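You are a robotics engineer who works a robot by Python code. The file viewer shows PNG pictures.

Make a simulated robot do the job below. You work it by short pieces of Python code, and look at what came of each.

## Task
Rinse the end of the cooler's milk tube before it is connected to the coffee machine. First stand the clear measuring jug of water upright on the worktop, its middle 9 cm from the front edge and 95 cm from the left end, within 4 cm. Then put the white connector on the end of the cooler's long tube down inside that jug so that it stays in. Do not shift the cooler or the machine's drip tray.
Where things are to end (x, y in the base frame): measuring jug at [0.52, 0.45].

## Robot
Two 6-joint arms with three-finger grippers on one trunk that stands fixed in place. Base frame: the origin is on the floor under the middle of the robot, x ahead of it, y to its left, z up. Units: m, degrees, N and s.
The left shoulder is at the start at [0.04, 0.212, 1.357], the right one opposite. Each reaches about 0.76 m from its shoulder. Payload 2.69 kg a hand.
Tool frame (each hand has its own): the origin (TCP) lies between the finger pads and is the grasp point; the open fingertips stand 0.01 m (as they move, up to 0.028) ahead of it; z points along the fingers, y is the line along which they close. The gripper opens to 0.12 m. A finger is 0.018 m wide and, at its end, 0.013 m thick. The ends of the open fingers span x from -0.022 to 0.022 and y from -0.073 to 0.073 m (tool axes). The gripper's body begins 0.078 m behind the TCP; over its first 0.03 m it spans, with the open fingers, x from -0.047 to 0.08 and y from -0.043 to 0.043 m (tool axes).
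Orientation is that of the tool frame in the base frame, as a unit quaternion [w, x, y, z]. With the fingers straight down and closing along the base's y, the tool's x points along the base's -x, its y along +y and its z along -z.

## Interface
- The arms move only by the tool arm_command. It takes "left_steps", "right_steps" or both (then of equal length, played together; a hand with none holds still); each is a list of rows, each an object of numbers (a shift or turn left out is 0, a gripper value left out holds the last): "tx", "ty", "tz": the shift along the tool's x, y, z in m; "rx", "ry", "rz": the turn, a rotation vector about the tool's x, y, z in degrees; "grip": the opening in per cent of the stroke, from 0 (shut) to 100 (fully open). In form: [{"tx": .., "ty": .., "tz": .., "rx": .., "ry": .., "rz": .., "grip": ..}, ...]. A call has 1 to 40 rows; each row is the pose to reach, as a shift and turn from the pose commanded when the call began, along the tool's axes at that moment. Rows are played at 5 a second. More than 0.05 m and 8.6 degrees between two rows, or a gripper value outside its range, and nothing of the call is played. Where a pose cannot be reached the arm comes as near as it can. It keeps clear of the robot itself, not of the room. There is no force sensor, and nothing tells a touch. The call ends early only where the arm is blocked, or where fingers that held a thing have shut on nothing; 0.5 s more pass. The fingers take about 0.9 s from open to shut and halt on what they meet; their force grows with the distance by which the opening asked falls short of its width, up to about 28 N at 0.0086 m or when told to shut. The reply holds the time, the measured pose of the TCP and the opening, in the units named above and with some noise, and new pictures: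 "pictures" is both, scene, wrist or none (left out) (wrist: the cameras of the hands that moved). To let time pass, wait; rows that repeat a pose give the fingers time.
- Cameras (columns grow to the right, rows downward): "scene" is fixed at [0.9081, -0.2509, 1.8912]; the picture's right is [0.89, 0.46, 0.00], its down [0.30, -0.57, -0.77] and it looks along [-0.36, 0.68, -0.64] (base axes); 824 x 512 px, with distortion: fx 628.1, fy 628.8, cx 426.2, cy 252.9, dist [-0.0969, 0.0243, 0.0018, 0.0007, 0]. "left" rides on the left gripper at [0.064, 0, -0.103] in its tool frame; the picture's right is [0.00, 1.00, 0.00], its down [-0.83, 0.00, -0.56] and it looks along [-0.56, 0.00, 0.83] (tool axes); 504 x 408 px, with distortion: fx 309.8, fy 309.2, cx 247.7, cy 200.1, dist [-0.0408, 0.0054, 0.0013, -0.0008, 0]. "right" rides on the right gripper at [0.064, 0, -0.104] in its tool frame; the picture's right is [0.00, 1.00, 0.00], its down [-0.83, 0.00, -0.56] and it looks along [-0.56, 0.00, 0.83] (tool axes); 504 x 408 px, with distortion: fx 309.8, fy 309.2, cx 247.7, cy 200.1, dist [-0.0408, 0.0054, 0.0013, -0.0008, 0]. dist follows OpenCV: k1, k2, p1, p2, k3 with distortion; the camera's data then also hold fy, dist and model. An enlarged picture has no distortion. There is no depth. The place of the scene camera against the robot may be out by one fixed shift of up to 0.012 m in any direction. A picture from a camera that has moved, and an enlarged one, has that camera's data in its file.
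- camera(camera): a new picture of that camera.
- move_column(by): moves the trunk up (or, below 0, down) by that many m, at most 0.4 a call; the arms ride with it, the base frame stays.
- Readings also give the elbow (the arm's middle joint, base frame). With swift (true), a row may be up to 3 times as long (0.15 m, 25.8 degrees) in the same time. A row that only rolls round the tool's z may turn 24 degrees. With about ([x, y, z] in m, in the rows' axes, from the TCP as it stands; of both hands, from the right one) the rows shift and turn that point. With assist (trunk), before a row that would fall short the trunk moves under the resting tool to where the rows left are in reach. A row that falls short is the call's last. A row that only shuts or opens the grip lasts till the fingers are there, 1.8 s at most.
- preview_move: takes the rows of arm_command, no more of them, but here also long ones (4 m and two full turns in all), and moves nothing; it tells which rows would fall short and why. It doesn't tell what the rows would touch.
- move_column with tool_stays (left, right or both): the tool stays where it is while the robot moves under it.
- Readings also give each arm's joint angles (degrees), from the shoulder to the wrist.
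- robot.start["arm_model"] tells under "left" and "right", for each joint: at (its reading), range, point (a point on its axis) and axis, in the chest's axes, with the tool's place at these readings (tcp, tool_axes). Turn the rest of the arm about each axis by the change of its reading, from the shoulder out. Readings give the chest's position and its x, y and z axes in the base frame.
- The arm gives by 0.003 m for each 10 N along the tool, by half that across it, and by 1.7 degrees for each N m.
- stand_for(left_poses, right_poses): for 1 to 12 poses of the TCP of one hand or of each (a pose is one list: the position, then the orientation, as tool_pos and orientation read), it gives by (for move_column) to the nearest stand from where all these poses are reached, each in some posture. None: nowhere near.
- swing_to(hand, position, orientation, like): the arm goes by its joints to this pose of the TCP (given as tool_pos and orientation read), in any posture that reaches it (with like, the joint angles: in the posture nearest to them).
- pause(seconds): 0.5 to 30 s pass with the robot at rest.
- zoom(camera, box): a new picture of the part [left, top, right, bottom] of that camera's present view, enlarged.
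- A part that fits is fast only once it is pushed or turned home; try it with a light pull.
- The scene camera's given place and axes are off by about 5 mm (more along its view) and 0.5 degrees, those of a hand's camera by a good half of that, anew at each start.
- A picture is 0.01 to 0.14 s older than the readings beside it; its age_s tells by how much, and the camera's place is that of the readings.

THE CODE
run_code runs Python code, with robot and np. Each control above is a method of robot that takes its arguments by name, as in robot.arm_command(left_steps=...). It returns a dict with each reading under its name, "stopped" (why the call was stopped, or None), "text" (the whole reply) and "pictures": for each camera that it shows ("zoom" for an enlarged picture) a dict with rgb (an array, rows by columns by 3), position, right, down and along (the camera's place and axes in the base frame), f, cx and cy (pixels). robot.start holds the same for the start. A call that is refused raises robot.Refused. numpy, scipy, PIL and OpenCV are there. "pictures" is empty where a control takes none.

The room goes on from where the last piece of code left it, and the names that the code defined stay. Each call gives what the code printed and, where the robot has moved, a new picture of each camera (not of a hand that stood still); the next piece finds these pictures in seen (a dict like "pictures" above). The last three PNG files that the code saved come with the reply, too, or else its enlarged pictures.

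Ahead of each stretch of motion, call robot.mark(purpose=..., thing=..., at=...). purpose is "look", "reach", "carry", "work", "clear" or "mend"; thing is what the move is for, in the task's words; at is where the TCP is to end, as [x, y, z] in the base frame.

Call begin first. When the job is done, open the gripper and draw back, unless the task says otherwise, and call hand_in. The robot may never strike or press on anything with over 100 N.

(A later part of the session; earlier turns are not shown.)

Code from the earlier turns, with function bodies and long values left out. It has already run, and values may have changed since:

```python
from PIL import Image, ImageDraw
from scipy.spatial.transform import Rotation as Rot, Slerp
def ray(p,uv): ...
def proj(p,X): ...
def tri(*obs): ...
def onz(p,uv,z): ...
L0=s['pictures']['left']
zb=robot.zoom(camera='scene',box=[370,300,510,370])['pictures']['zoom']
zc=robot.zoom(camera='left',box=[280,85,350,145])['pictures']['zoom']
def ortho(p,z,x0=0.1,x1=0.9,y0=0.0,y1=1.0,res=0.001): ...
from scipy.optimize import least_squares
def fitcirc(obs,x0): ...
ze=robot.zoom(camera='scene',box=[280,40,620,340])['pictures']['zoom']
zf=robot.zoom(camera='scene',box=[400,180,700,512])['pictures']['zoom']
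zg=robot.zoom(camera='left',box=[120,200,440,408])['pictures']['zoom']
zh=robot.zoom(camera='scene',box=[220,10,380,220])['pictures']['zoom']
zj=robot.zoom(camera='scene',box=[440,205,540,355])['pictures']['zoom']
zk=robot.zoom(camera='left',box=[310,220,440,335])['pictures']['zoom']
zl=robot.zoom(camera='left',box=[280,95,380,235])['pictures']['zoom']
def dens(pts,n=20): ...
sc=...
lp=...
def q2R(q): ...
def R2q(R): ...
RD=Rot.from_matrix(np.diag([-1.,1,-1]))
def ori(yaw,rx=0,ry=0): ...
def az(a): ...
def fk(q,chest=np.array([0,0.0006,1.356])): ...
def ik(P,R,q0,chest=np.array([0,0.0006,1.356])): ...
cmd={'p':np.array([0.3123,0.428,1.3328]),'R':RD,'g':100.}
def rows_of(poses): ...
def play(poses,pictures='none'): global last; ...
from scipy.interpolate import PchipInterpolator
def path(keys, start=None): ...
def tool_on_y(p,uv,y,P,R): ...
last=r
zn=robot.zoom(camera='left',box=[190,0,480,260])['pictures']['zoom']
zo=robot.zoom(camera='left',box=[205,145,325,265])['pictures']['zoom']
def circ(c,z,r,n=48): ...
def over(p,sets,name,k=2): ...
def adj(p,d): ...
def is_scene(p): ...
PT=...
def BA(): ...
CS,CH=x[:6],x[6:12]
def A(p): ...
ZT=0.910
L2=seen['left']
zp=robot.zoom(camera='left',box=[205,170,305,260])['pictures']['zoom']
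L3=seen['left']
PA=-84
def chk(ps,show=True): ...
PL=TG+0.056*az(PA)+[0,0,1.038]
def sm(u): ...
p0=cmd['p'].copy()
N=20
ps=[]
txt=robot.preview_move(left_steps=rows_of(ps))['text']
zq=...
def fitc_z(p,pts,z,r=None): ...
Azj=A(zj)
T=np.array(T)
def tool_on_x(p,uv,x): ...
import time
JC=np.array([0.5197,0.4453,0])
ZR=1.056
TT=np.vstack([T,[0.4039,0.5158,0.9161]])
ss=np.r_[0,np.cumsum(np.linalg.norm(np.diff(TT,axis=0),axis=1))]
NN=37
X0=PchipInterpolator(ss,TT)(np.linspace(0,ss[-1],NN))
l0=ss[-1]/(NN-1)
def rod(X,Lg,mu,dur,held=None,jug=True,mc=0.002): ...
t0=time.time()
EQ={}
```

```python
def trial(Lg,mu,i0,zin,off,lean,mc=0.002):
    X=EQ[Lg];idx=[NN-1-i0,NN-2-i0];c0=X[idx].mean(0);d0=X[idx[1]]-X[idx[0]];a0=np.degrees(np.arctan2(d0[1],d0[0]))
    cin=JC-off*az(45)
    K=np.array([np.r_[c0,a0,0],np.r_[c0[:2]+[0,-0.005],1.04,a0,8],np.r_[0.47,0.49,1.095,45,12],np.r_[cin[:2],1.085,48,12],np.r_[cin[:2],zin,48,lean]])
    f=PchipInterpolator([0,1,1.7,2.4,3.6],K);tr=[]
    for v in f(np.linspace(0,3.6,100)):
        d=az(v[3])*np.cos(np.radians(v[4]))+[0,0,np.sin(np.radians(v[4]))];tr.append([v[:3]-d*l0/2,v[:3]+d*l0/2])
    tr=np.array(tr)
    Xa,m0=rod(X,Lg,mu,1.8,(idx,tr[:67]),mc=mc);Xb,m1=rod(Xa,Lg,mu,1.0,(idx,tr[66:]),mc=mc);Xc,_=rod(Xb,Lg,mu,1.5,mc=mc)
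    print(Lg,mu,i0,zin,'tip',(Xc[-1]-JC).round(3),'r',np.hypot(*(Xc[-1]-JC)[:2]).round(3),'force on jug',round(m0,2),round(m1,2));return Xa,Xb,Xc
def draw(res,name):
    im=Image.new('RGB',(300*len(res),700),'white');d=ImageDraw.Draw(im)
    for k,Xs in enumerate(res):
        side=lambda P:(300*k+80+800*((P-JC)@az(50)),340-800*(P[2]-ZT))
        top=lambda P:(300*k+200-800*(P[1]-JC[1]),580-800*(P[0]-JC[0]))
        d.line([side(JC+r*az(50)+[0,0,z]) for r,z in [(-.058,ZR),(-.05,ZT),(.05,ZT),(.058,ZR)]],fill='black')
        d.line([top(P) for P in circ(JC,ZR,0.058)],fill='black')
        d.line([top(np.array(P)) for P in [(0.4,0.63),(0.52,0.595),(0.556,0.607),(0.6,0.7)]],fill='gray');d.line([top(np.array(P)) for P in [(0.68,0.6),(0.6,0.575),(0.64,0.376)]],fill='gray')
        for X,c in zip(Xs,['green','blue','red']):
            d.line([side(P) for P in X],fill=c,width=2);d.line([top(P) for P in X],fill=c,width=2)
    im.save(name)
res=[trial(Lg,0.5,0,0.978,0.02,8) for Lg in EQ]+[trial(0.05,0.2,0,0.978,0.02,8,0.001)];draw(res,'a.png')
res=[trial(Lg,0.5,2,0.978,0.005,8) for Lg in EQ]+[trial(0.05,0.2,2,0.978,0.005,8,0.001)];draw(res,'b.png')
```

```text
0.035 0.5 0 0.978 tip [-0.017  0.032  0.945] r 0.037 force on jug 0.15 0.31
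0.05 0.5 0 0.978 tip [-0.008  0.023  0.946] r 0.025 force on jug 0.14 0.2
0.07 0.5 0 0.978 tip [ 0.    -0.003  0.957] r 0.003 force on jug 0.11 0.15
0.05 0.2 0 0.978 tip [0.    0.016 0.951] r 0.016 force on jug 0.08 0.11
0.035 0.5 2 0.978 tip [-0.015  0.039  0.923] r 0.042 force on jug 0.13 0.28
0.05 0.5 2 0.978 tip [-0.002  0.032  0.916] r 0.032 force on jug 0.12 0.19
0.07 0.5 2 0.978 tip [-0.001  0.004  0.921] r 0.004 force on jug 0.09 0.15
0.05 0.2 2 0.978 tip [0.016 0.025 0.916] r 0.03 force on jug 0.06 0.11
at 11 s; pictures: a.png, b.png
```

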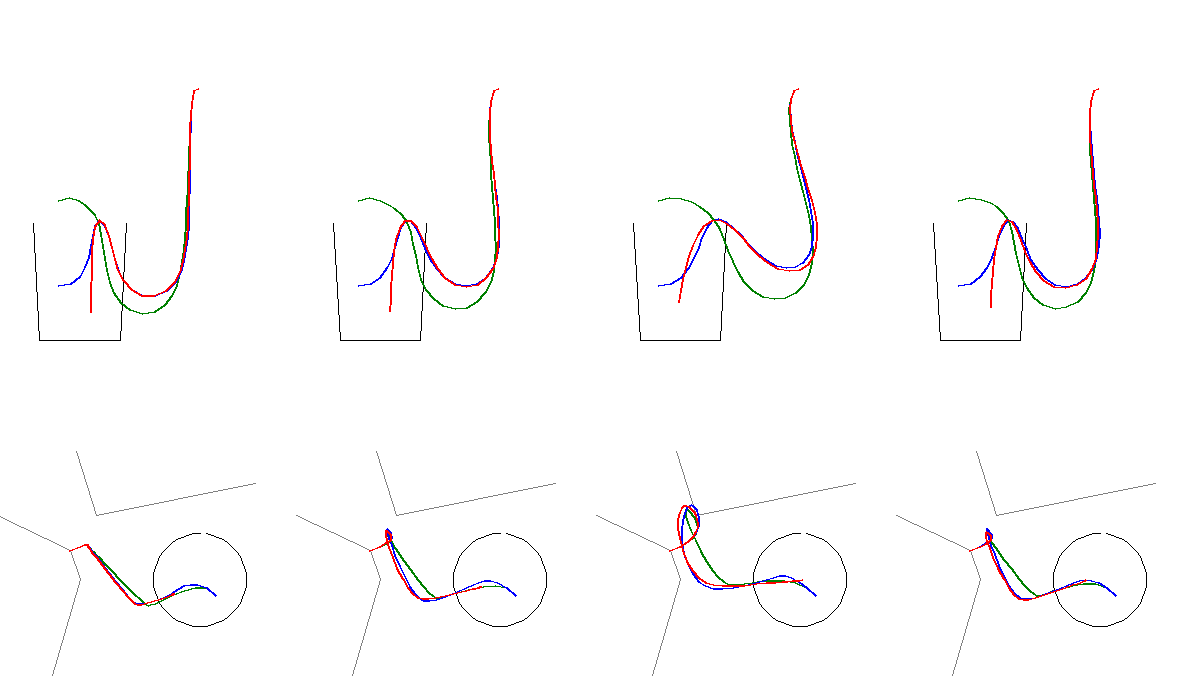

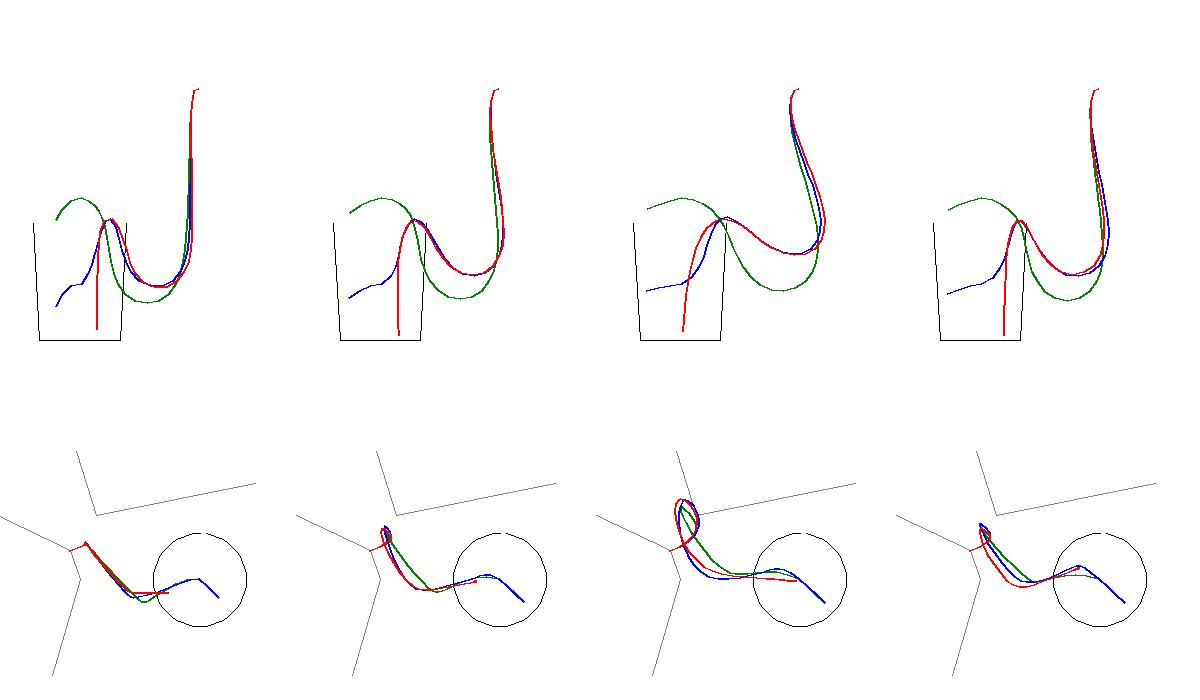

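```python
def cyl(c,ax,r,h,n=24):
    ax=np.array(ax)/np.linalg.norm(ax);u=np.cross(ax,[0.3,0.2,0.9]);u/=np.linalg.norm(u);v=np.cross(ax,u);th=np.linspace(0,2*np.pi,n,endpoint=False)
    return np.vstack([c+k*ax+r*(np.outer(np.cos(th),u)+np.outer(np.sin(th),v)) for k in h])
def box(x,y,z):return np.array([[a,b,c] for a in x for b in y for c in z])
P0=np.array([0.312,0.428,1.3328])
over(A(zh),[(cyl(P0+[0,0,0.2204],[0.0746,0.9972,0],0.038,(-0.036,0.036)),(0,255,0)),(cyl(P0+[0,0,0.15],[0,0,1],0.038,(0,0.025)),(255,0,0)),(P0+RD.apply(box((-0.03,0.03),(-0.043,0.043),(-0.078,-0.135))),(0,0,255)),(P0+RD.apply(box((-0.047,-0.06,0.08),(-0.02,0.02),(-0.09,-0.135))),(255,255,0))],'a.png')
for u in [(400,346),(420,250),(440,170),(470,70),(492,0)]:print('door lower edge',onz(A(zo),u,0.9324))
for u in [(206,382),(222,310),(245,240),(275,170),(300,110),(328,42)]:print('door lower edge',onz(A(zn),u,0.9324))
over(A(ze),[(np.array([[0.5185,0.5998,z] for z in np.arange(0.93,1.4,0.02)]),(0,255,0)),(np.array([[0.4938,0.6034,z] for z in np.arange(0.987,1.4,0.02)]),(0,255,0)),(np.array([[0.313,0.660,z] for z in np.arange(0.98,1.4,0.02)]),(0,255,0))],'b.png')
```

```text
door lower edge [0.5185 0.5997 0.9324]
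door lower edge [0.4766 0.6071 0.9324]
door lower edge [0.4457 0.6137 0.9324]
door lower edge [0.4115 0.6224 0.9324]
door lower edge [0.3899 0.6283 0.9324]
door lower edge [0.5136 0.6001 0.9324]
door lower edge [0.4472 0.6126 0.9324]
door lower edge [0.3951 0.6273 0.9324]
door lower edge [0.3523 0.6438 0.9324]
door lower edge [0.3208 0.6554 0.9324]
door lower edge [0.2897 0.6668 0.9324]
at 11 s; pictures: a.png, b.png
```

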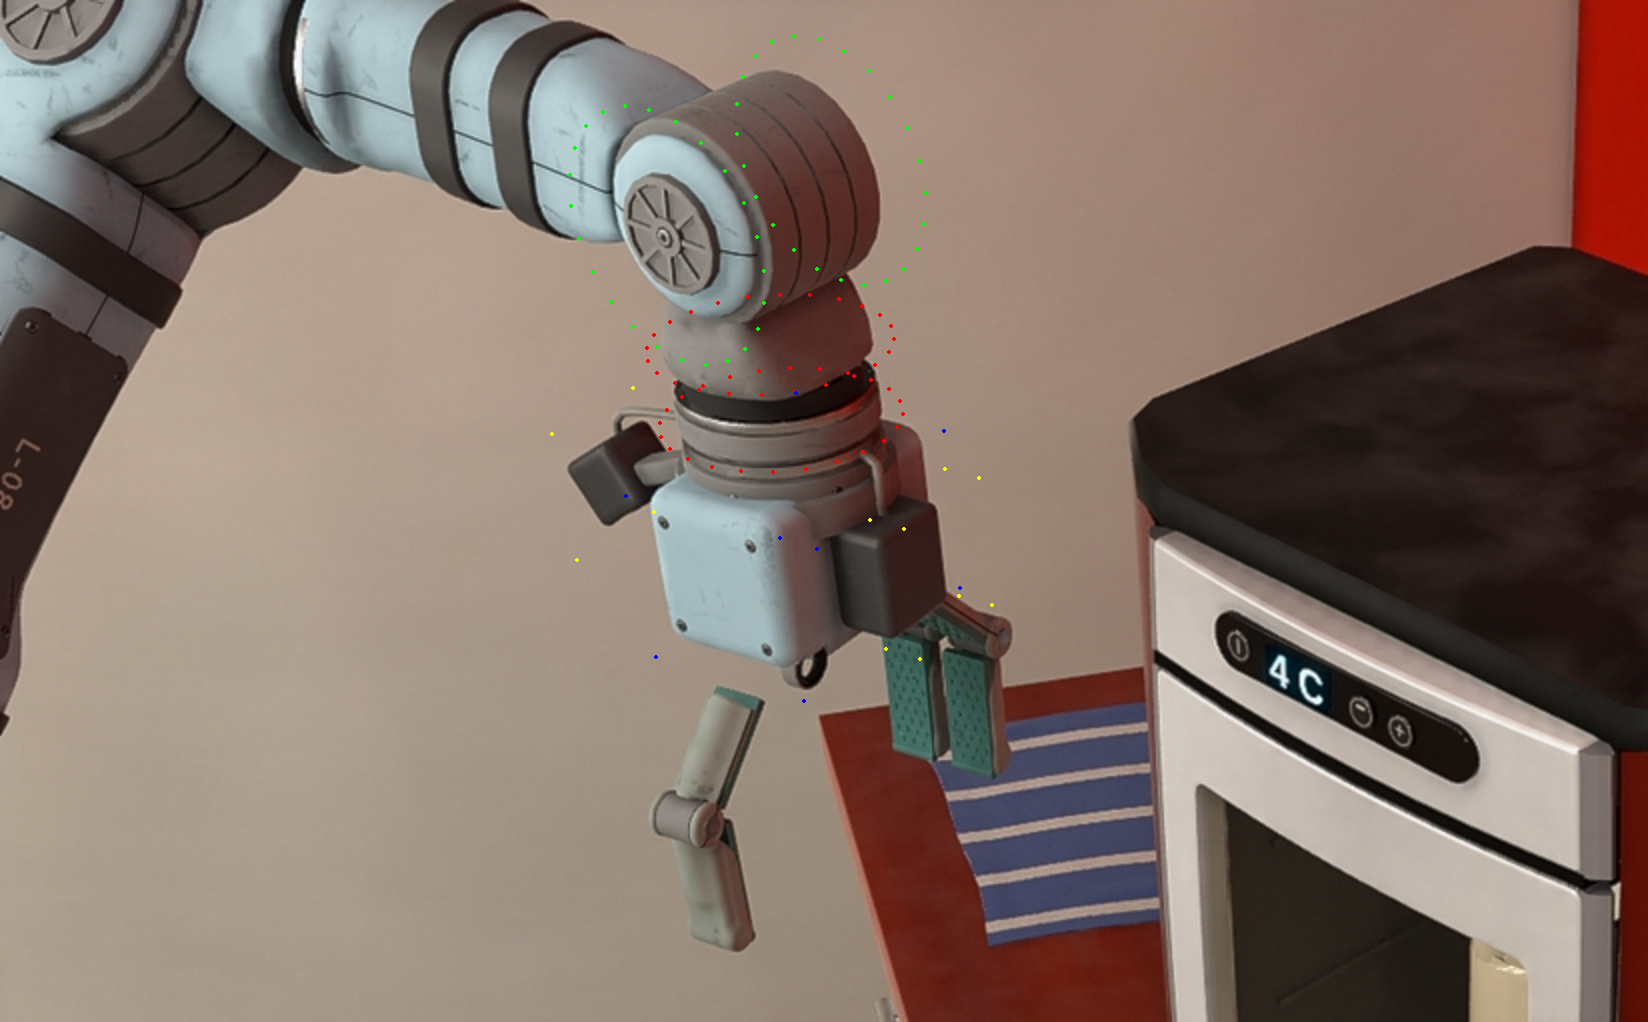

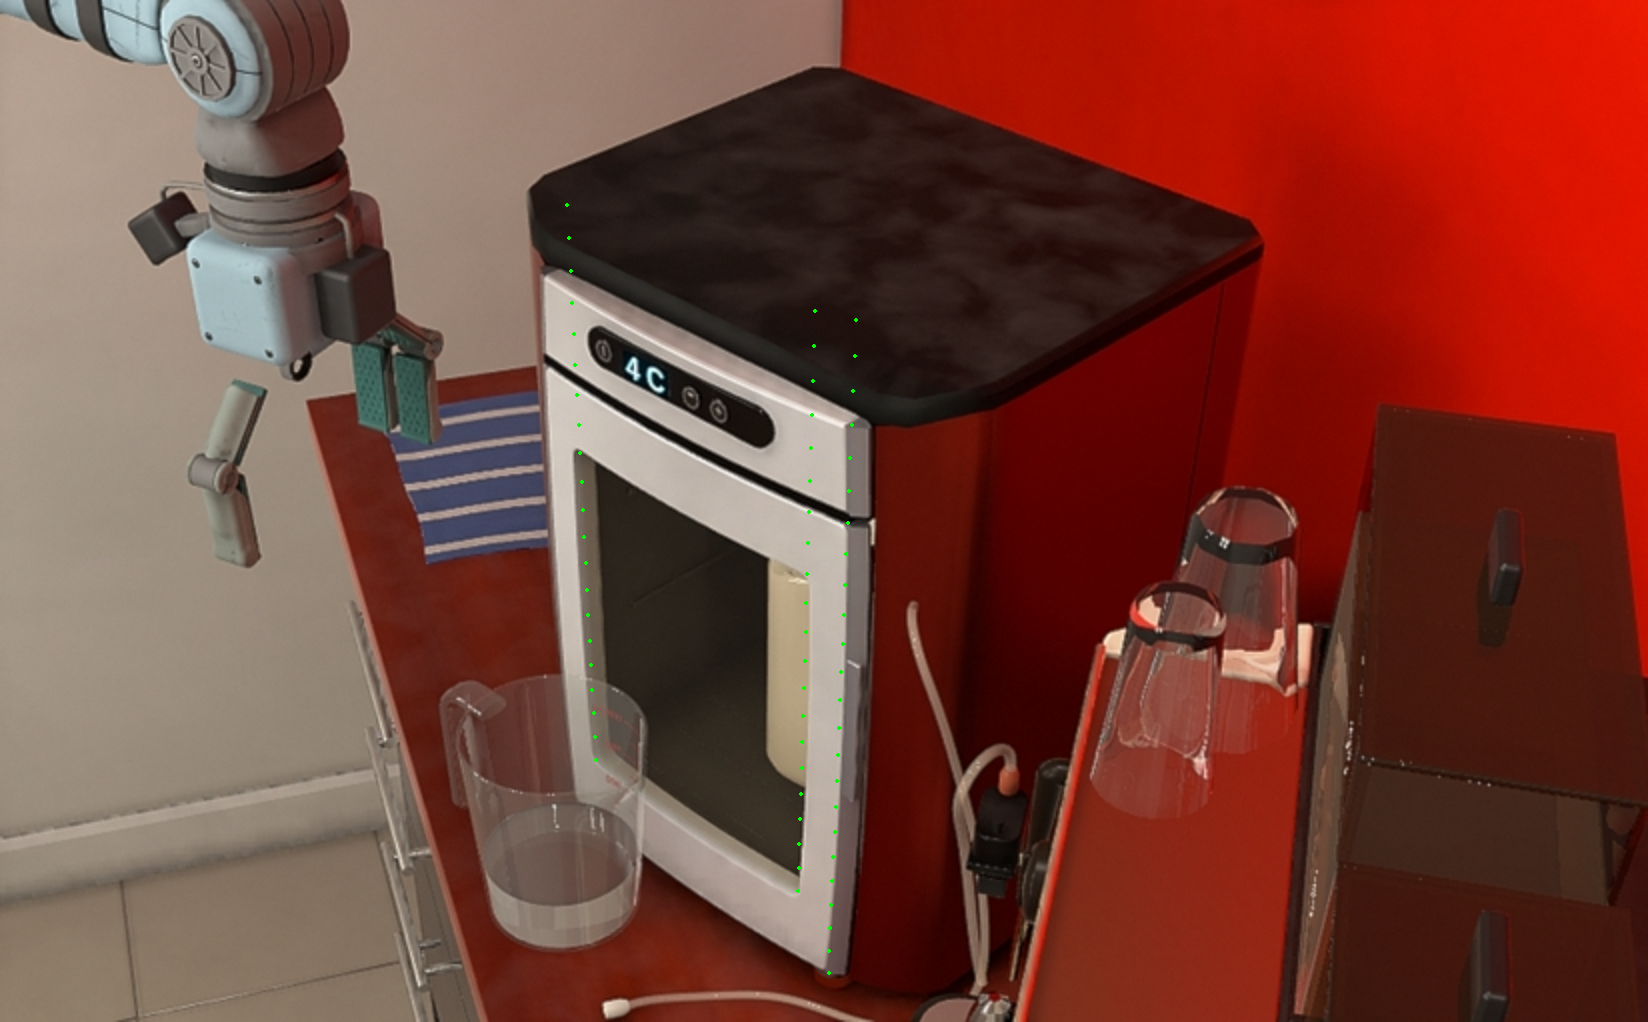

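```python
def lean(R,a,deg):  # fingers lean outward along azimuth a
    return Rot.from_rotvec(-az(a+90)*np.radians(deg))*R
GT=np.array([0.4345,0.5448,0.937]);RT=ori(39)
ps=path([(0.8,PL+[0,0.001,0.056],ori(8,-4.5,-1),25),(1.2,[0.512,0.418,1.106],lean(ori(16),40,7),25),(2.0,[0.463,0.508,1.103],lean(ori(32),40,5),25),(2.8,[GT[0],GT[1],1.07],RT,25)])
chk(ps)
q=[55,41,0,32,22,-93,6]
for dz in (-0.08,-0.1):
  ch=np.array([0,0,1.358+dz]);print(dz)
  for nm,P,R in [('pick',GT,RT),('up',[0.435,0.535,1.05],ori(42,0,-8)),('up2',[0.46,0.495,1.12],ori(48,0,-16)),('over',[0.512,0.438,1.12],ori(55,0,-14)),('in',[0.512,0.438,0.995],ori(55,0,-8))]:
    q,e=ik(np.array(P),R,q,ch);print(' ',nm,q.round(1),round(e,4))
```

```text
[0.5229 0.3904 1.0452] [  59.7   19.1    0.    41.     5.2 -101.2   -9.5] 0.0
[0.5229 0.3905 1.062 ] [  60.4   19.4    0.    43.7    5.3 -104.3   -9.1] 0.0
[0.5229 0.3908 1.0807] [  61.3   19.7    0.    46.2    5.2 -107.5   -8.6] 0.0
[0.5229 0.3913 1.094 ] [  62.    20.     0.    48.1    5.3 -109.6   -7.8] 0.0
[0.5192 0.4007 1.102 ] [  59.4   22.2    0.    54.6    8.3 -111.4   -4.4] 0.0
[0.512 0.418 1.106] [  56.6   25.6    0.    59.8   12.4 -111.8    0.3] 0.0
[0.502  0.4388 1.1058] [  55.8   28.8    0.    59.7   15.  -111.6    3.2] 0.0
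[0.4884 0.4646 1.1052] [  55.    32.6    0.    58.9   17.9 -111.     5.6] 0.0
[0.4744 0.4896 1.1042] [  54.6   36.3    0.    57.2   20.4 -110.2    7.3] 0.0
[0.463 0.508 1.103] [  54.4   38.9    0.    55.2   22.1 -109.4    8.3] 0.0
[0.4535 0.5211 1.0971] [  54.5   40.5    0.    52.2   23.  -108.3    8.7] 0.0
[0.4442 0.5329 1.0858] [  55.1   41.6    0.    47.3   23.1 -106.2    8.3] 0.0
[0.4373 0.5415 1.0749] [  56.2   42.1    0.    42.    22.5 -103.9    7.3] 0.0
[0.4345 0.5448 1.07  ] [  57.    42.2    0.    39.3   22.  -102.7    6.8] 0.0
every row is in reach
-0.08
  pick [ 57.2  40.    0.   27.2  20.4 -90.9   4.1] 0.0
  up [  50.    46.1    0.    64.7   29.3 -112.6   19.8] 0.0
  up2 [  51.6   43.8    0.    79.2   27.5 -115.    32.2] 0.0262
  over [  70.3   24.7    0.    54.     0.7 -115.    32.8] 0.0164
  in [  55.8   26.     0.    53.1   10.2 -104.6   37.1] 0.0
-0.1
  pick [ 56.4  40.9   0.   33.   21.4 -95.9   5.5] 0.0
  up [  52.9   46.2    0.    64.5   28.3 -115.    18.9] 0.0017
  up2 [  53.1   45.     0.    79.7   29.3 -115.    32.1] 0.0351
  over [  75.7   24.     0.    48.1   -1.9 -115.    31.3] 0.0198
  in [  57.6   26.2    0.    54.4    9.8 -107.7   36.8] 0.0
at 11 s; pictures: scene
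```

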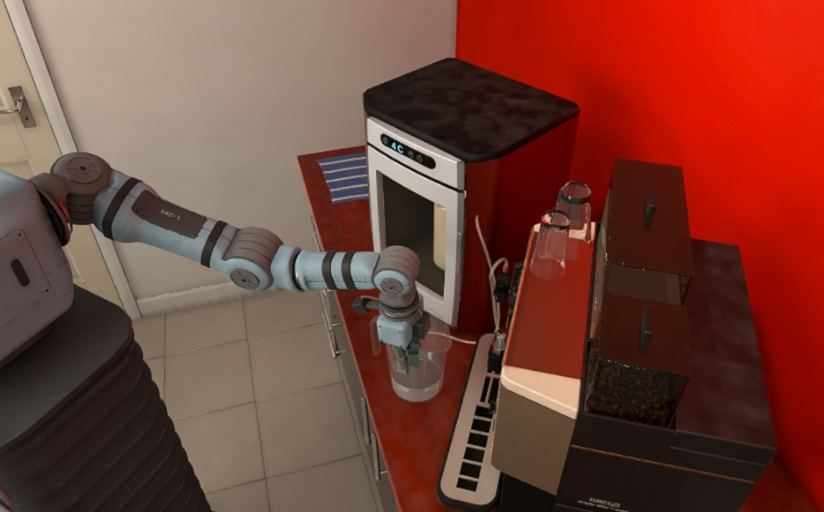

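```python
robot.mark(purpose='clear',thing='measuring jug',at=[float(v) for v in PL])
r=play([(cmd['p'].copy(),cmd['R'],25)],pictures='wrist');L6=r['pictures']['left']
if r['stopped'] is None and r['left_opening']>0.025:
    robot.mark(purpose='reach',thing="white connector on the end of the cooler's long tube",at=[float(v) for v in GT])
    r=play(ps)
Image.fromarray(L6['rgb']).save('a.png')
```

```text
stopped None t 11.4 pos [0.5227, 0.3892, 1.039] err [-0.0002 -0.0011  0.001 ] rot err [-0.13 -0.24 -0.04] open 0.03 q [59.4, 19.0, 0.0, 40.4, 5.3, -100.1, -9.4] chest [0.0008, -0.0001, 1.3578]
stopped None t 14.7 pos [0.4346, 0.5426, 1.07] err [ 0.0001 -0.0022  0.    ] rot err [0.   0.   0.15] open 0.03 q [57.1, 42.1, 0.0, 39.4, 21.9, -102.8, 7.0] chest [0.0007, -0.0, 1.3578]
at 15 s; pictures: scene, left, a.png
```

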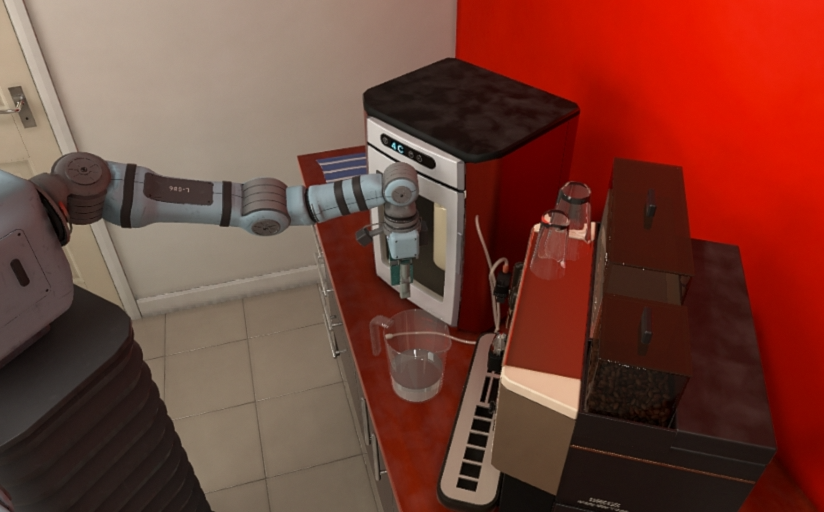

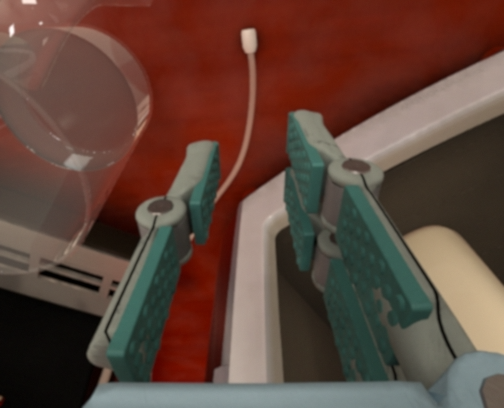

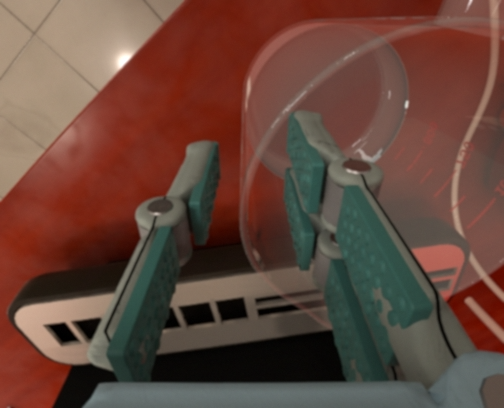

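```python
L7=seen['left']
zs=robot.zoom(camera='left',box=[195,15,305,115])['pictures']['zoom']
robot.mark(purpose='reach',thing="white connector on the end of the cooler's long tube",at=[float(v) for v in GT])
c0=last['chest position'][2]
r=robot.move_column(by=-0.085);last=r;print(r['text'])
cmd['p'][2]+=r['chest position'][2]-c0;print(cmd['p'])
Image.fromarray(zs['rgb']).save('a.png')
zt=robot.zoom(camera='left',box=[195,35,305,135])['pictures']['zoom'];Image.fromarray(zt['rgb']).save('b.png')
```

```text
clock: 16.3
left_tool_pos: [0.4359, 0.5439, 0.9861]
left_orientation: [0.001, -0.335, 0.942, 0.0]
left_opening: 0.03
left_joint angles: [57.6, 42.1, 0.0, 39.2, 21.6, -103.0, 6.9]
left_elbow: [0.2391, 0.4094, 1.1781]
right_tool_pos: [0.5514, -0.211, 1.052]
right_orientation: [-0.002, 0.001, 1.0, 0.0]
right_opening: 0.1199
right_joint angles: [69.7, 0.0, 0.0, 45.6, 0.0, -115.4, 0.0]
right_elbow: [0.3283, -0.2123, 1.1948]
trunk travel left (down, up): [-0.398, 0.099]
chest position: [0.0009, -0.0007, 1.2722]
chest axes: [[1.0, 0.0, -0.0002], [0.0, 1.0, -0.0002], [0.0002, 0.0002, 1.0]]
[0.4345 0.5448 0.9844]
at 16 s; pictures: scene, right, left, a.png, b.png
```

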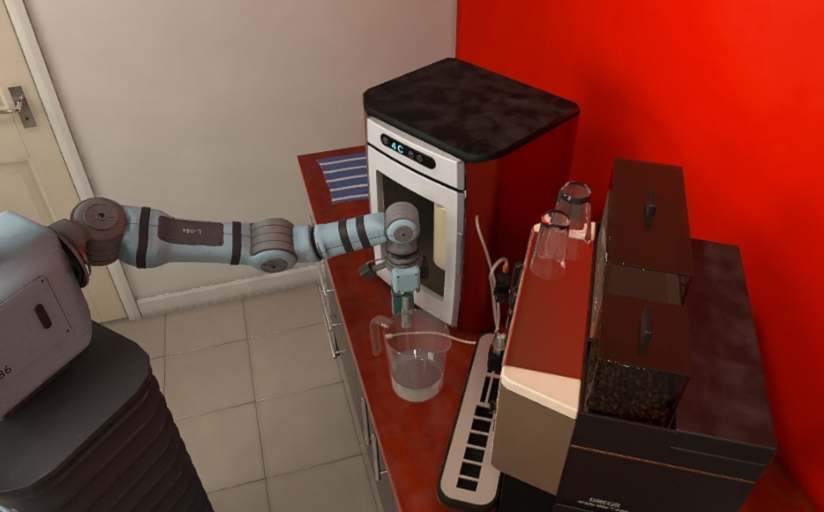

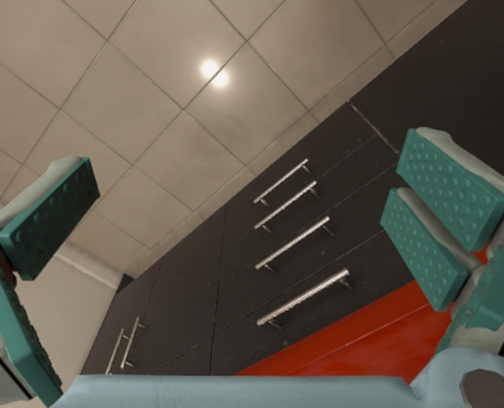

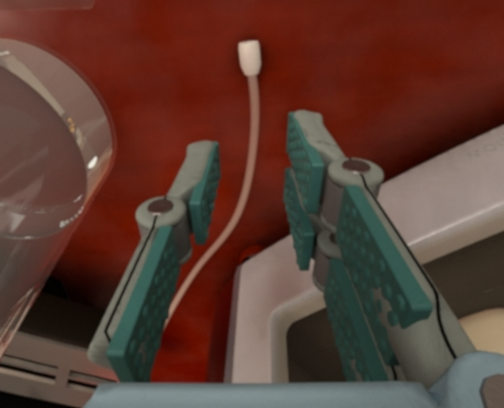

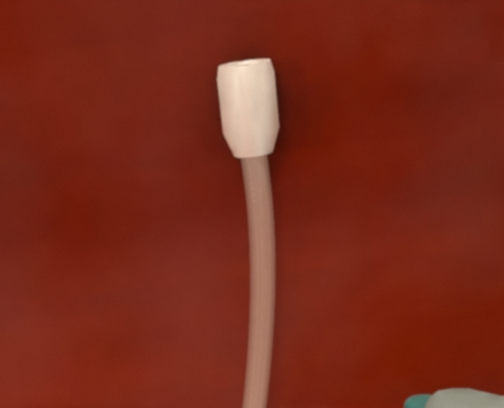

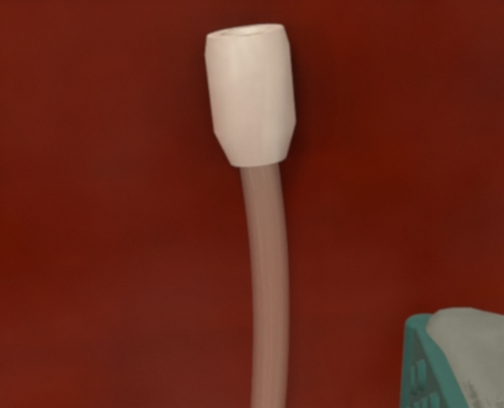

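```python
L8=seen['left']
PT['tip']+=[(zp,(150,135)),(zs,(245,62)),(zt,(245,30))]
PT['back']+=[(zp,(217,177)),(zs,(252,154)),(zt,(258,161))]
PT['dbr']+=[(L7,(239,203)),(L8,(238,266))]
o=BA();x=o.x;CS,CH=x[:6],x[6:12]
print(CS,CH,o.cost,np.abs(o.fun).max())
for i,k in enumerate(PT):print(k,x[12+3*i:15+3*i])
print(x[-12:].reshape(3,4))
zc_=x[14]
for p,a,b in [(zs,(219,100),(278,96)),(zt,(208,85),(294,79))]:print('conn width',np.linalg.norm(onz(A(p),a,zc_)-onz(A(p),b,zc_)))
print('tube width',np.linalg.norm(onz(A(zt),(253,300),zc_-0.002)-onz(A(zt),(289,300),zc_-0.002)))
for u in [(262,190),(268,250),(271,300),(271,350),(268,405)]:
    P=onz(A(zt),u,zc_-0.002);print(P,RT.inv().apply(P-GT))
print('open',tool_on_x(L0,(99,162),0.009),tool_on_x(L0,(419,128),0.022))
print('30mm',tool_on_x(L2,(218,141),0.009),tool_on_x(L2,(294,111),0.022))
zu=robot.zoom(camera='scene',box=[360,290,470,370])['pictures']['zoom']
Pm=np.array(last['left_tool_pos']);Rm=q2R(last['left_orientation'])
over(A(zu),[(Pm+Rm.apply(box((-0.009,0.009),(-0.015,-0.028),(0.028,))),(0,255,0)),(Pm+Rm.apply(box((-0.022,0.022),(0.015,),(0.028,))),(255,255,0)),(x[12:18].reshape(2,3),(0,0,255))],'a.png')
```

```text
[-0.0035  0.0028 -0.0028  0.0082 -0.0022 -0.0027] [-0.0019  0.0005  0.0038 -0.0002 -0.0076  0.0042] 17.500550392545712 1.5298362426731638
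tip [0.4038 0.5143 0.9145]
back [0.4148 0.5252 0.915 ]
wbl [0.313  0.6602 0.9794]
hA [0.2687 0.5967 1.0432]
hB [0.274  0.6194 1.042 ]
dbr [0.5245 0.6    0.9239]
root [0.5572 0.6075 1.2223]
orange [0.6294 0.5836 1.1437]
ste [0.6318 0.5644 1.0044]
hole [0.7018 0.2379 0.9755]
steam [0.6673 0.5107 1.074 ]
[[0.3259 0.5924 1.055  0.0599]
 [0.3257 0.5936 0.9117 0.051 ]
 [0.3258 0.593  0.9529 0.0508]]
conn width 0.010974982270686922
conn width 0.010915643297420159
tube width 0.0050694748460526915
[0.4174 0.5279 0.9125] [ 0.0239 -0.0024  0.0245]
[0.423  0.5335 0.9125] [ 0.016  -0.0016  0.0245]
[0.4281 0.5382 0.9125] [ 0.0091 -0.0011  0.0245]
[0.4337 0.5427 0.9125] [ 0.0019 -0.0011  0.0245]
[0.4405 0.5477 0.9125] [-0.0064 -0.0016  0.0245]
open [ 0.009  -0.0601  0.0048] [0.022  0.0564 0.003 ]
30mm [ 0.009  -0.0164  0.0233] [0.022  0.0149 0.0222]
at 16 s; pictures: a.png
```

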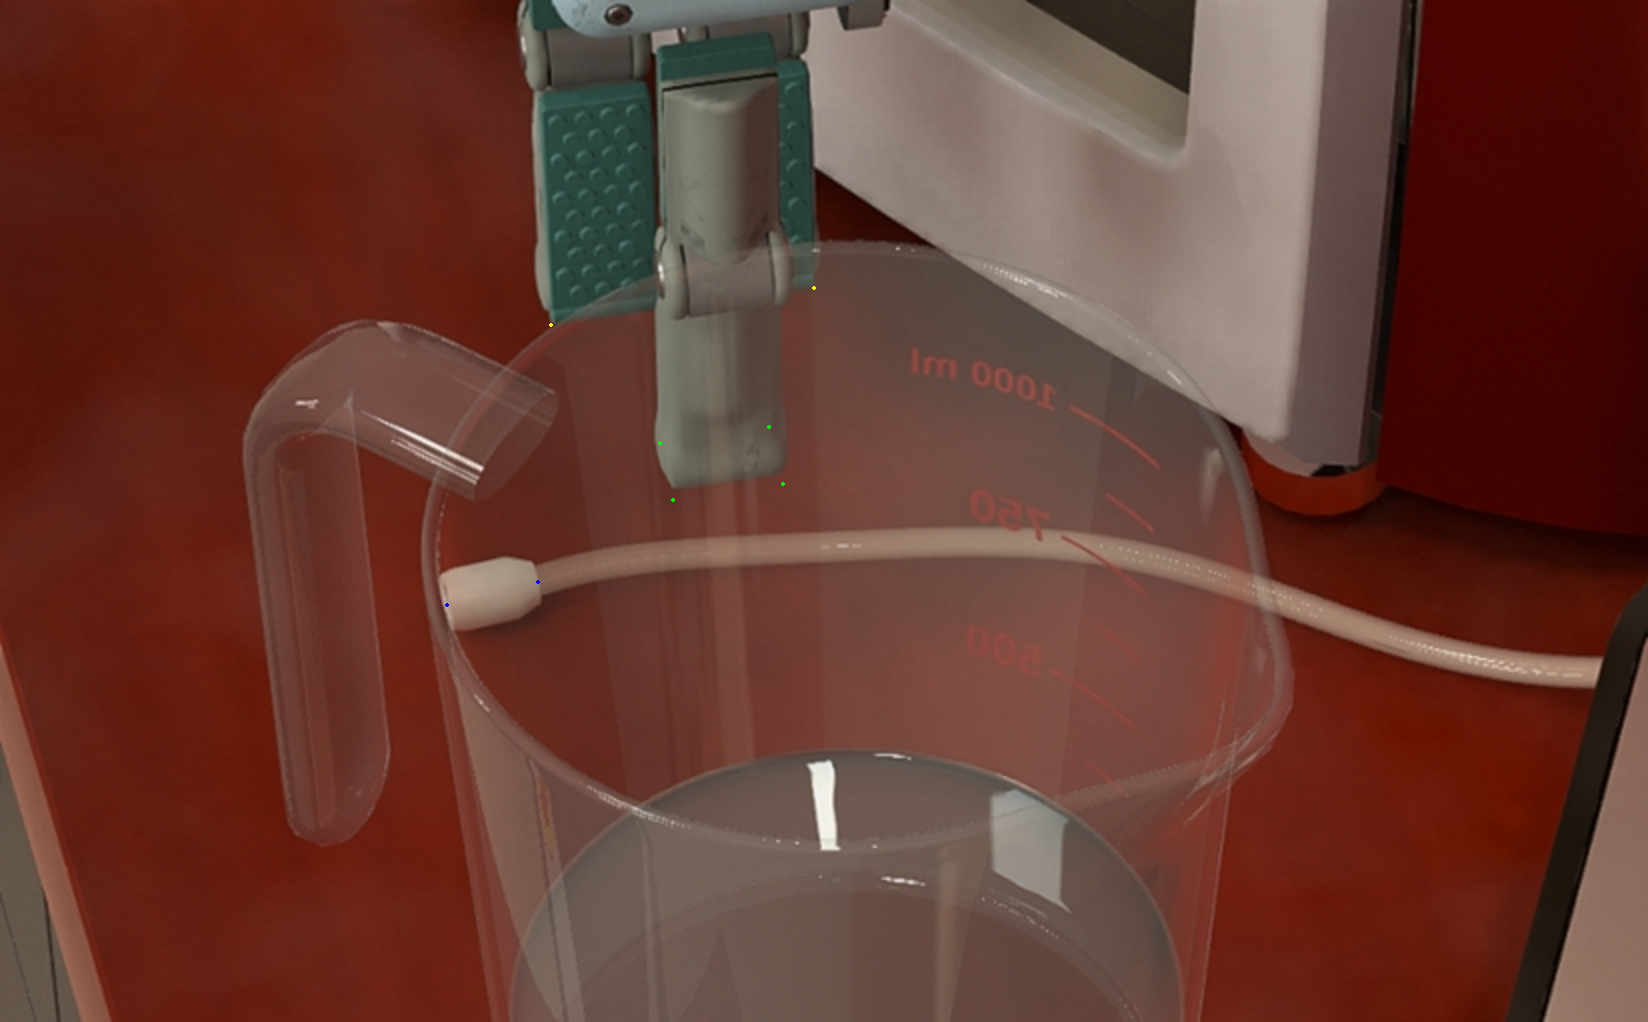

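```python
GT=np.array([0.4343,0.5438,0.9362])
ps=path([(1.2,GT,RT,13)])
txt=robot.preview_move(left_steps=rows_of(ps))['text'];print(txt)
if txt.startswith('every'):
    robot.mark(purpose='reach',thing="white connector on the end of the cooler's long tube",at=[float(v) for v in GT])
    r=play(ps)
    zv=robot.zoom(camera='left',box=[180,55,330,200])['pictures']['zoom']
    zw=robot.zoom(camera='scene',box=[375,305,445,355])['pictures']['zoom']
```

```text
every row is in reach
stopped None t 18.0 pos [0.435, 0.5435, 0.9376] err [ 0.0007 -0.0003  0.0014] rot err [ 0.08 -0.22  0.01] open 0.016 q [55.7, 40.4, 0.0, 31.4, 21.5, -93.5, 5.5] chest [0.0005, -0.0012, 1.2725]
at 18 s; pictures: scene, left, 061_zoom.png, 062_zoom.png
```

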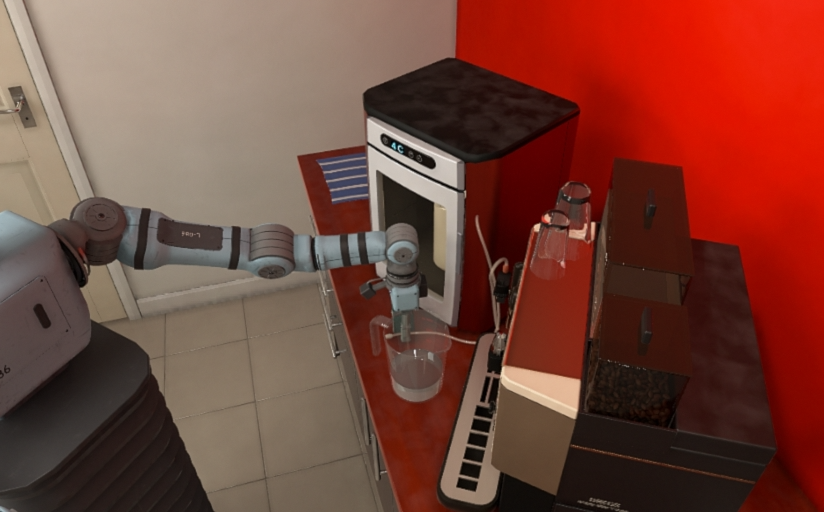

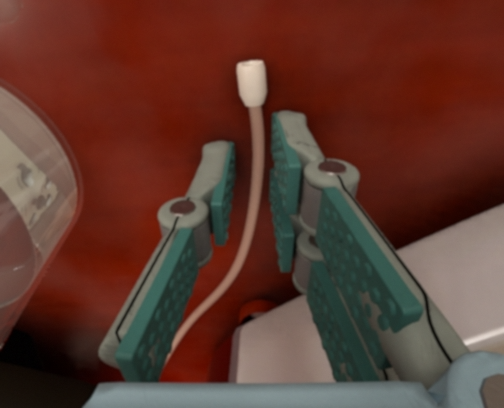

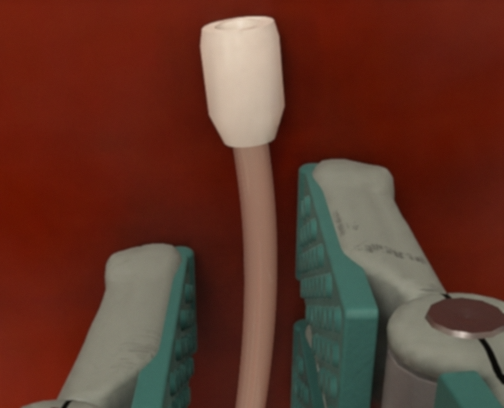

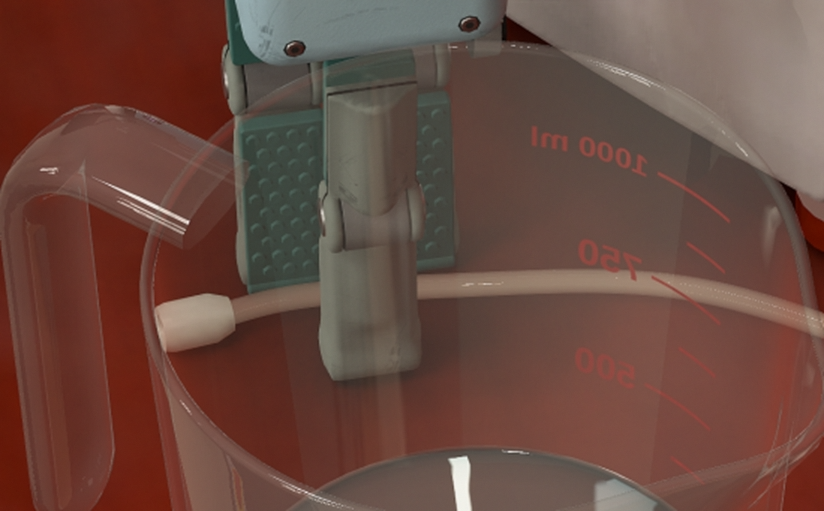

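```python
r=play([(GT-[0,0,0.001],RT,9),(GT-[0,0,0.001],RT,0)])
zv=robot.zoom(camera='left',box=[180,55,330,200])['pictures']['zoom']
zw=robot.zoom(camera='scene',box=[375,305,445,355])['pictures']['zoom']
```

```text
stopped None t 19.1 pos [0.4356, 0.5438, 0.937] err [0.0013 0.     0.0018] rot err [ 0.04 -0.11  0.05] open 0.0036 q [56.3, 40.1, 0.0, 30.3, 20.9, -93.0, 5.2] chest [0.0004, -0.0011, 1.2725]
at 19 s; pictures: scene, left, 065_zoom.png, 066_zoom.png
```

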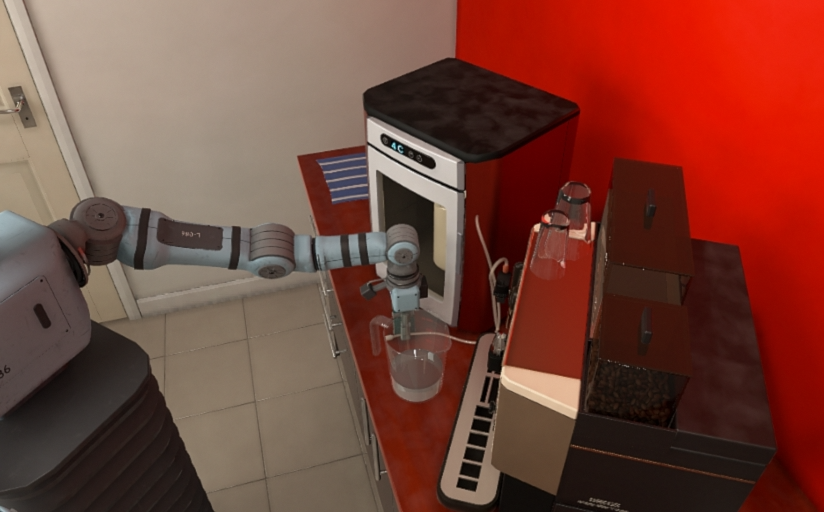

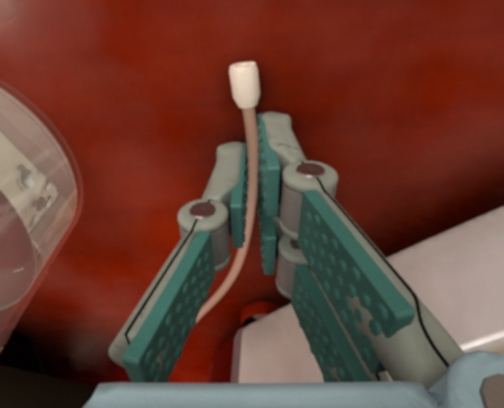

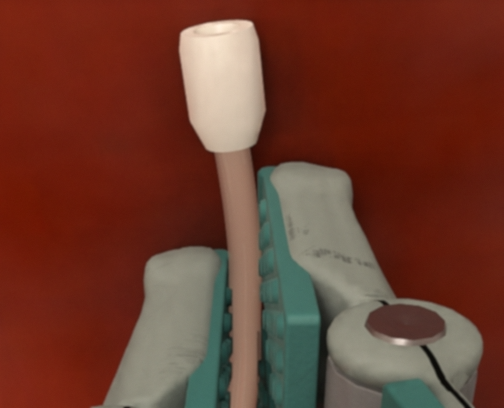

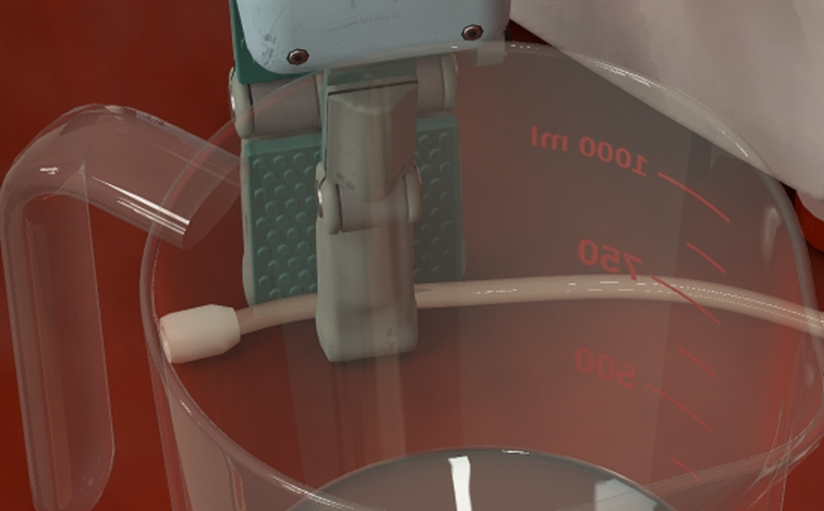

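```python
robot.mark(purpose='carry',thing="white connector on the end of the cooler's long tube",at=[0.516,0.441,0.997])
c0=last['chest position'][2]
r=robot.move_column(by=0.09);last=r;print(r['text'])
cmd['p'][2]+=r['chest position'][2]-c0;print(cmd['p'])
zx=robot.zoom(camera='scene',box=[350,260,520,410])['pictures']['zoom']
```

```text
clock: 20.7
left_tool_pos: [0.435, 0.5429, 1.0249]
left_orientation: [-0.001, -0.334, 0.942, 0.001]
left_opening: 0.0036
left_joint angles: [55.8, 40.1, 0.0, 30.5, 21.2, -92.8, 5.3]
left_elbow: [0.2399, 0.4003, 1.2611]
right_tool_pos: [0.5516, -0.2114, 1.1408]
right_orientation: [-0.002, 0.001, 1.0, 0.0]
right_opening: 0.1199
right_joint angles: [69.4, 0.0, 0.0, 45.8, 0.0, -115.2, 0.0]
right_elbow: [0.3224, -0.2118, 1.2864]
trunk travel left (down, up): [-0.488, 0.009]
chest position: [0.0006, 0.0002, 1.3626]
chest axes: [[1.0, 0.0, -0.0001], [0.0, 1.0, 0.0], [0.0001, 0.0, 1.0]]
[0.4343 0.5438 1.0253]
at 21 s; pictures: scene, right, left, 069_zoom.png
```

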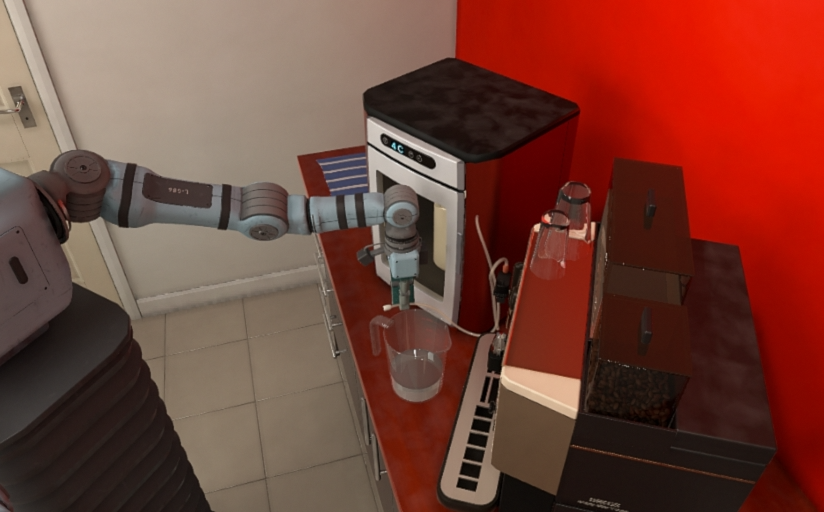

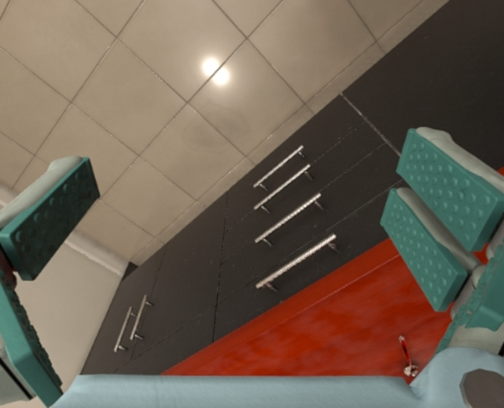

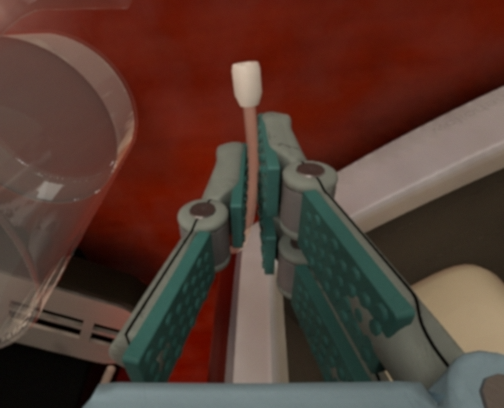

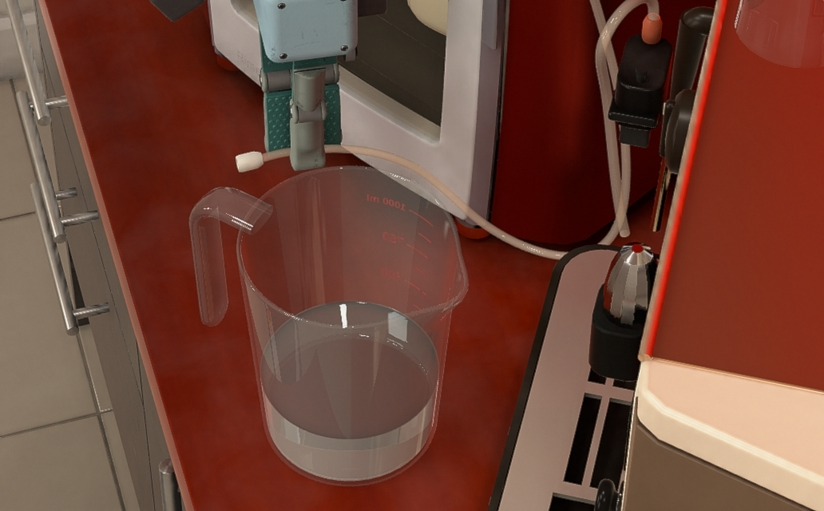

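```python
print('rim',fitc_z(zx,[(237,245),(255,298),(300,322),(350,328),(455,235),(425,186),(345,166),(285,180)],1.0555))
print('base',fitc_z(zx,[(266,430),(290,466),(345,485),(400,472),(432,435)],0.912,0.051))
JC=np.array([0.5195,0.4445,0])
PI=JC-0.003*az(60)+[0,0,0.998];RI=lean(ori(62),52,10)
ps=path([(0.8,[0.437,0.538,1.10],lean(ori(42),42,6),0),(1.4,[0.465,0.505,1.128],lean(ori(50),44,17),0),(2.6,[PI[0],PI[1],1.105],lean(ori(62),50,13),0)])
chk(ps)
txt=robot.preview_move(left_steps=rows_of(ps+[(PI,RI,0)]))['text'];print(txt)
if txt.startswith('every'):
    robot.mark(purpose='carry',thing="white connector on the end of the cooler's long tube",at=[float(v) for v in PI])
    r=play(ps)
    zx2=robot.zoom(camera='scene',box=[350,260,520,410])['pictures']['zoom']
```

```text
rim (array([0.5188, 0.4406, 0.0601]), np.float64(0.0014571539500420963))
base (array([0.5184, 0.4428, 0.05  ]), np.float64(0.0010369375999647948))
[0.4345 0.5434 1.0347] [ 54.   40.9   0.   35.3  22.7 -95.6   6.7] 0.0
[0.435  0.5422 1.0565] [  51.7   42.2    0.    44.    24.9 -100.6   10.2] 0.0
[0.4358 0.5404 1.0814] [  50.2   43.6    0.    52.    26.7 -105.    13.9] 0.0
[0.437 0.538 1.1  ] [  48.9   44.6    0.    58.3   28.2 -107.6   17.6] 0.0
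[0.4428 0.5307 1.1127] [  46.3   45.     0.    66.2   29.4 -108.6   23.7] 0.0
[0.454  0.5178 1.1235] [  44.1   43.9    0.    73.9   28.2 -108.7   30.8] 0.0
[0.465 0.505 1.128] [  44.3   41.4    0.    76.6   24.9 -109.2   35. ] 0.0
[0.4752 0.4928 1.1263] [  46.3   38.2    0.    75.1   21.2 -109.8   37. ] 0.0
[0.4868 0.4791 1.122 ] [  48.4   34.7    0.    72.4   17.3 -109.8   39. ] 0.0
[0.4983 0.4654 1.1165] [  50.6   31.4    0.    69.    13.9 -109.2   41.1] 0.0
[0.5083 0.4535 1.111 ] [  52.5   28.7    0.    65.3   11.2 -108.2   43. ] 0.0
[0.5153 0.4451 1.1067] [  54.    27.     0.    62.3    9.5 -107.2   44.4] 0.0
[0.518  0.4419 1.105 ] [  54.6   26.3    0.    61.1    8.9 -106.8   45. ] 0.0
every row is in reach
every row is in reach
stopped None t 24.0 pos [0.5176, 0.441, 1.1042] err [-0.0004 -0.0009 -0.0008] rot err [ 0.08 -0.08 -0.09] open 0.004 q [54.7, 26.0, 0.0, 61.2, 8.7, -106.9, 45.0] chest [0.0007, 0.0004, 1.3624]
at 24 s; pictures: scene, left, 074_zoom.png
```

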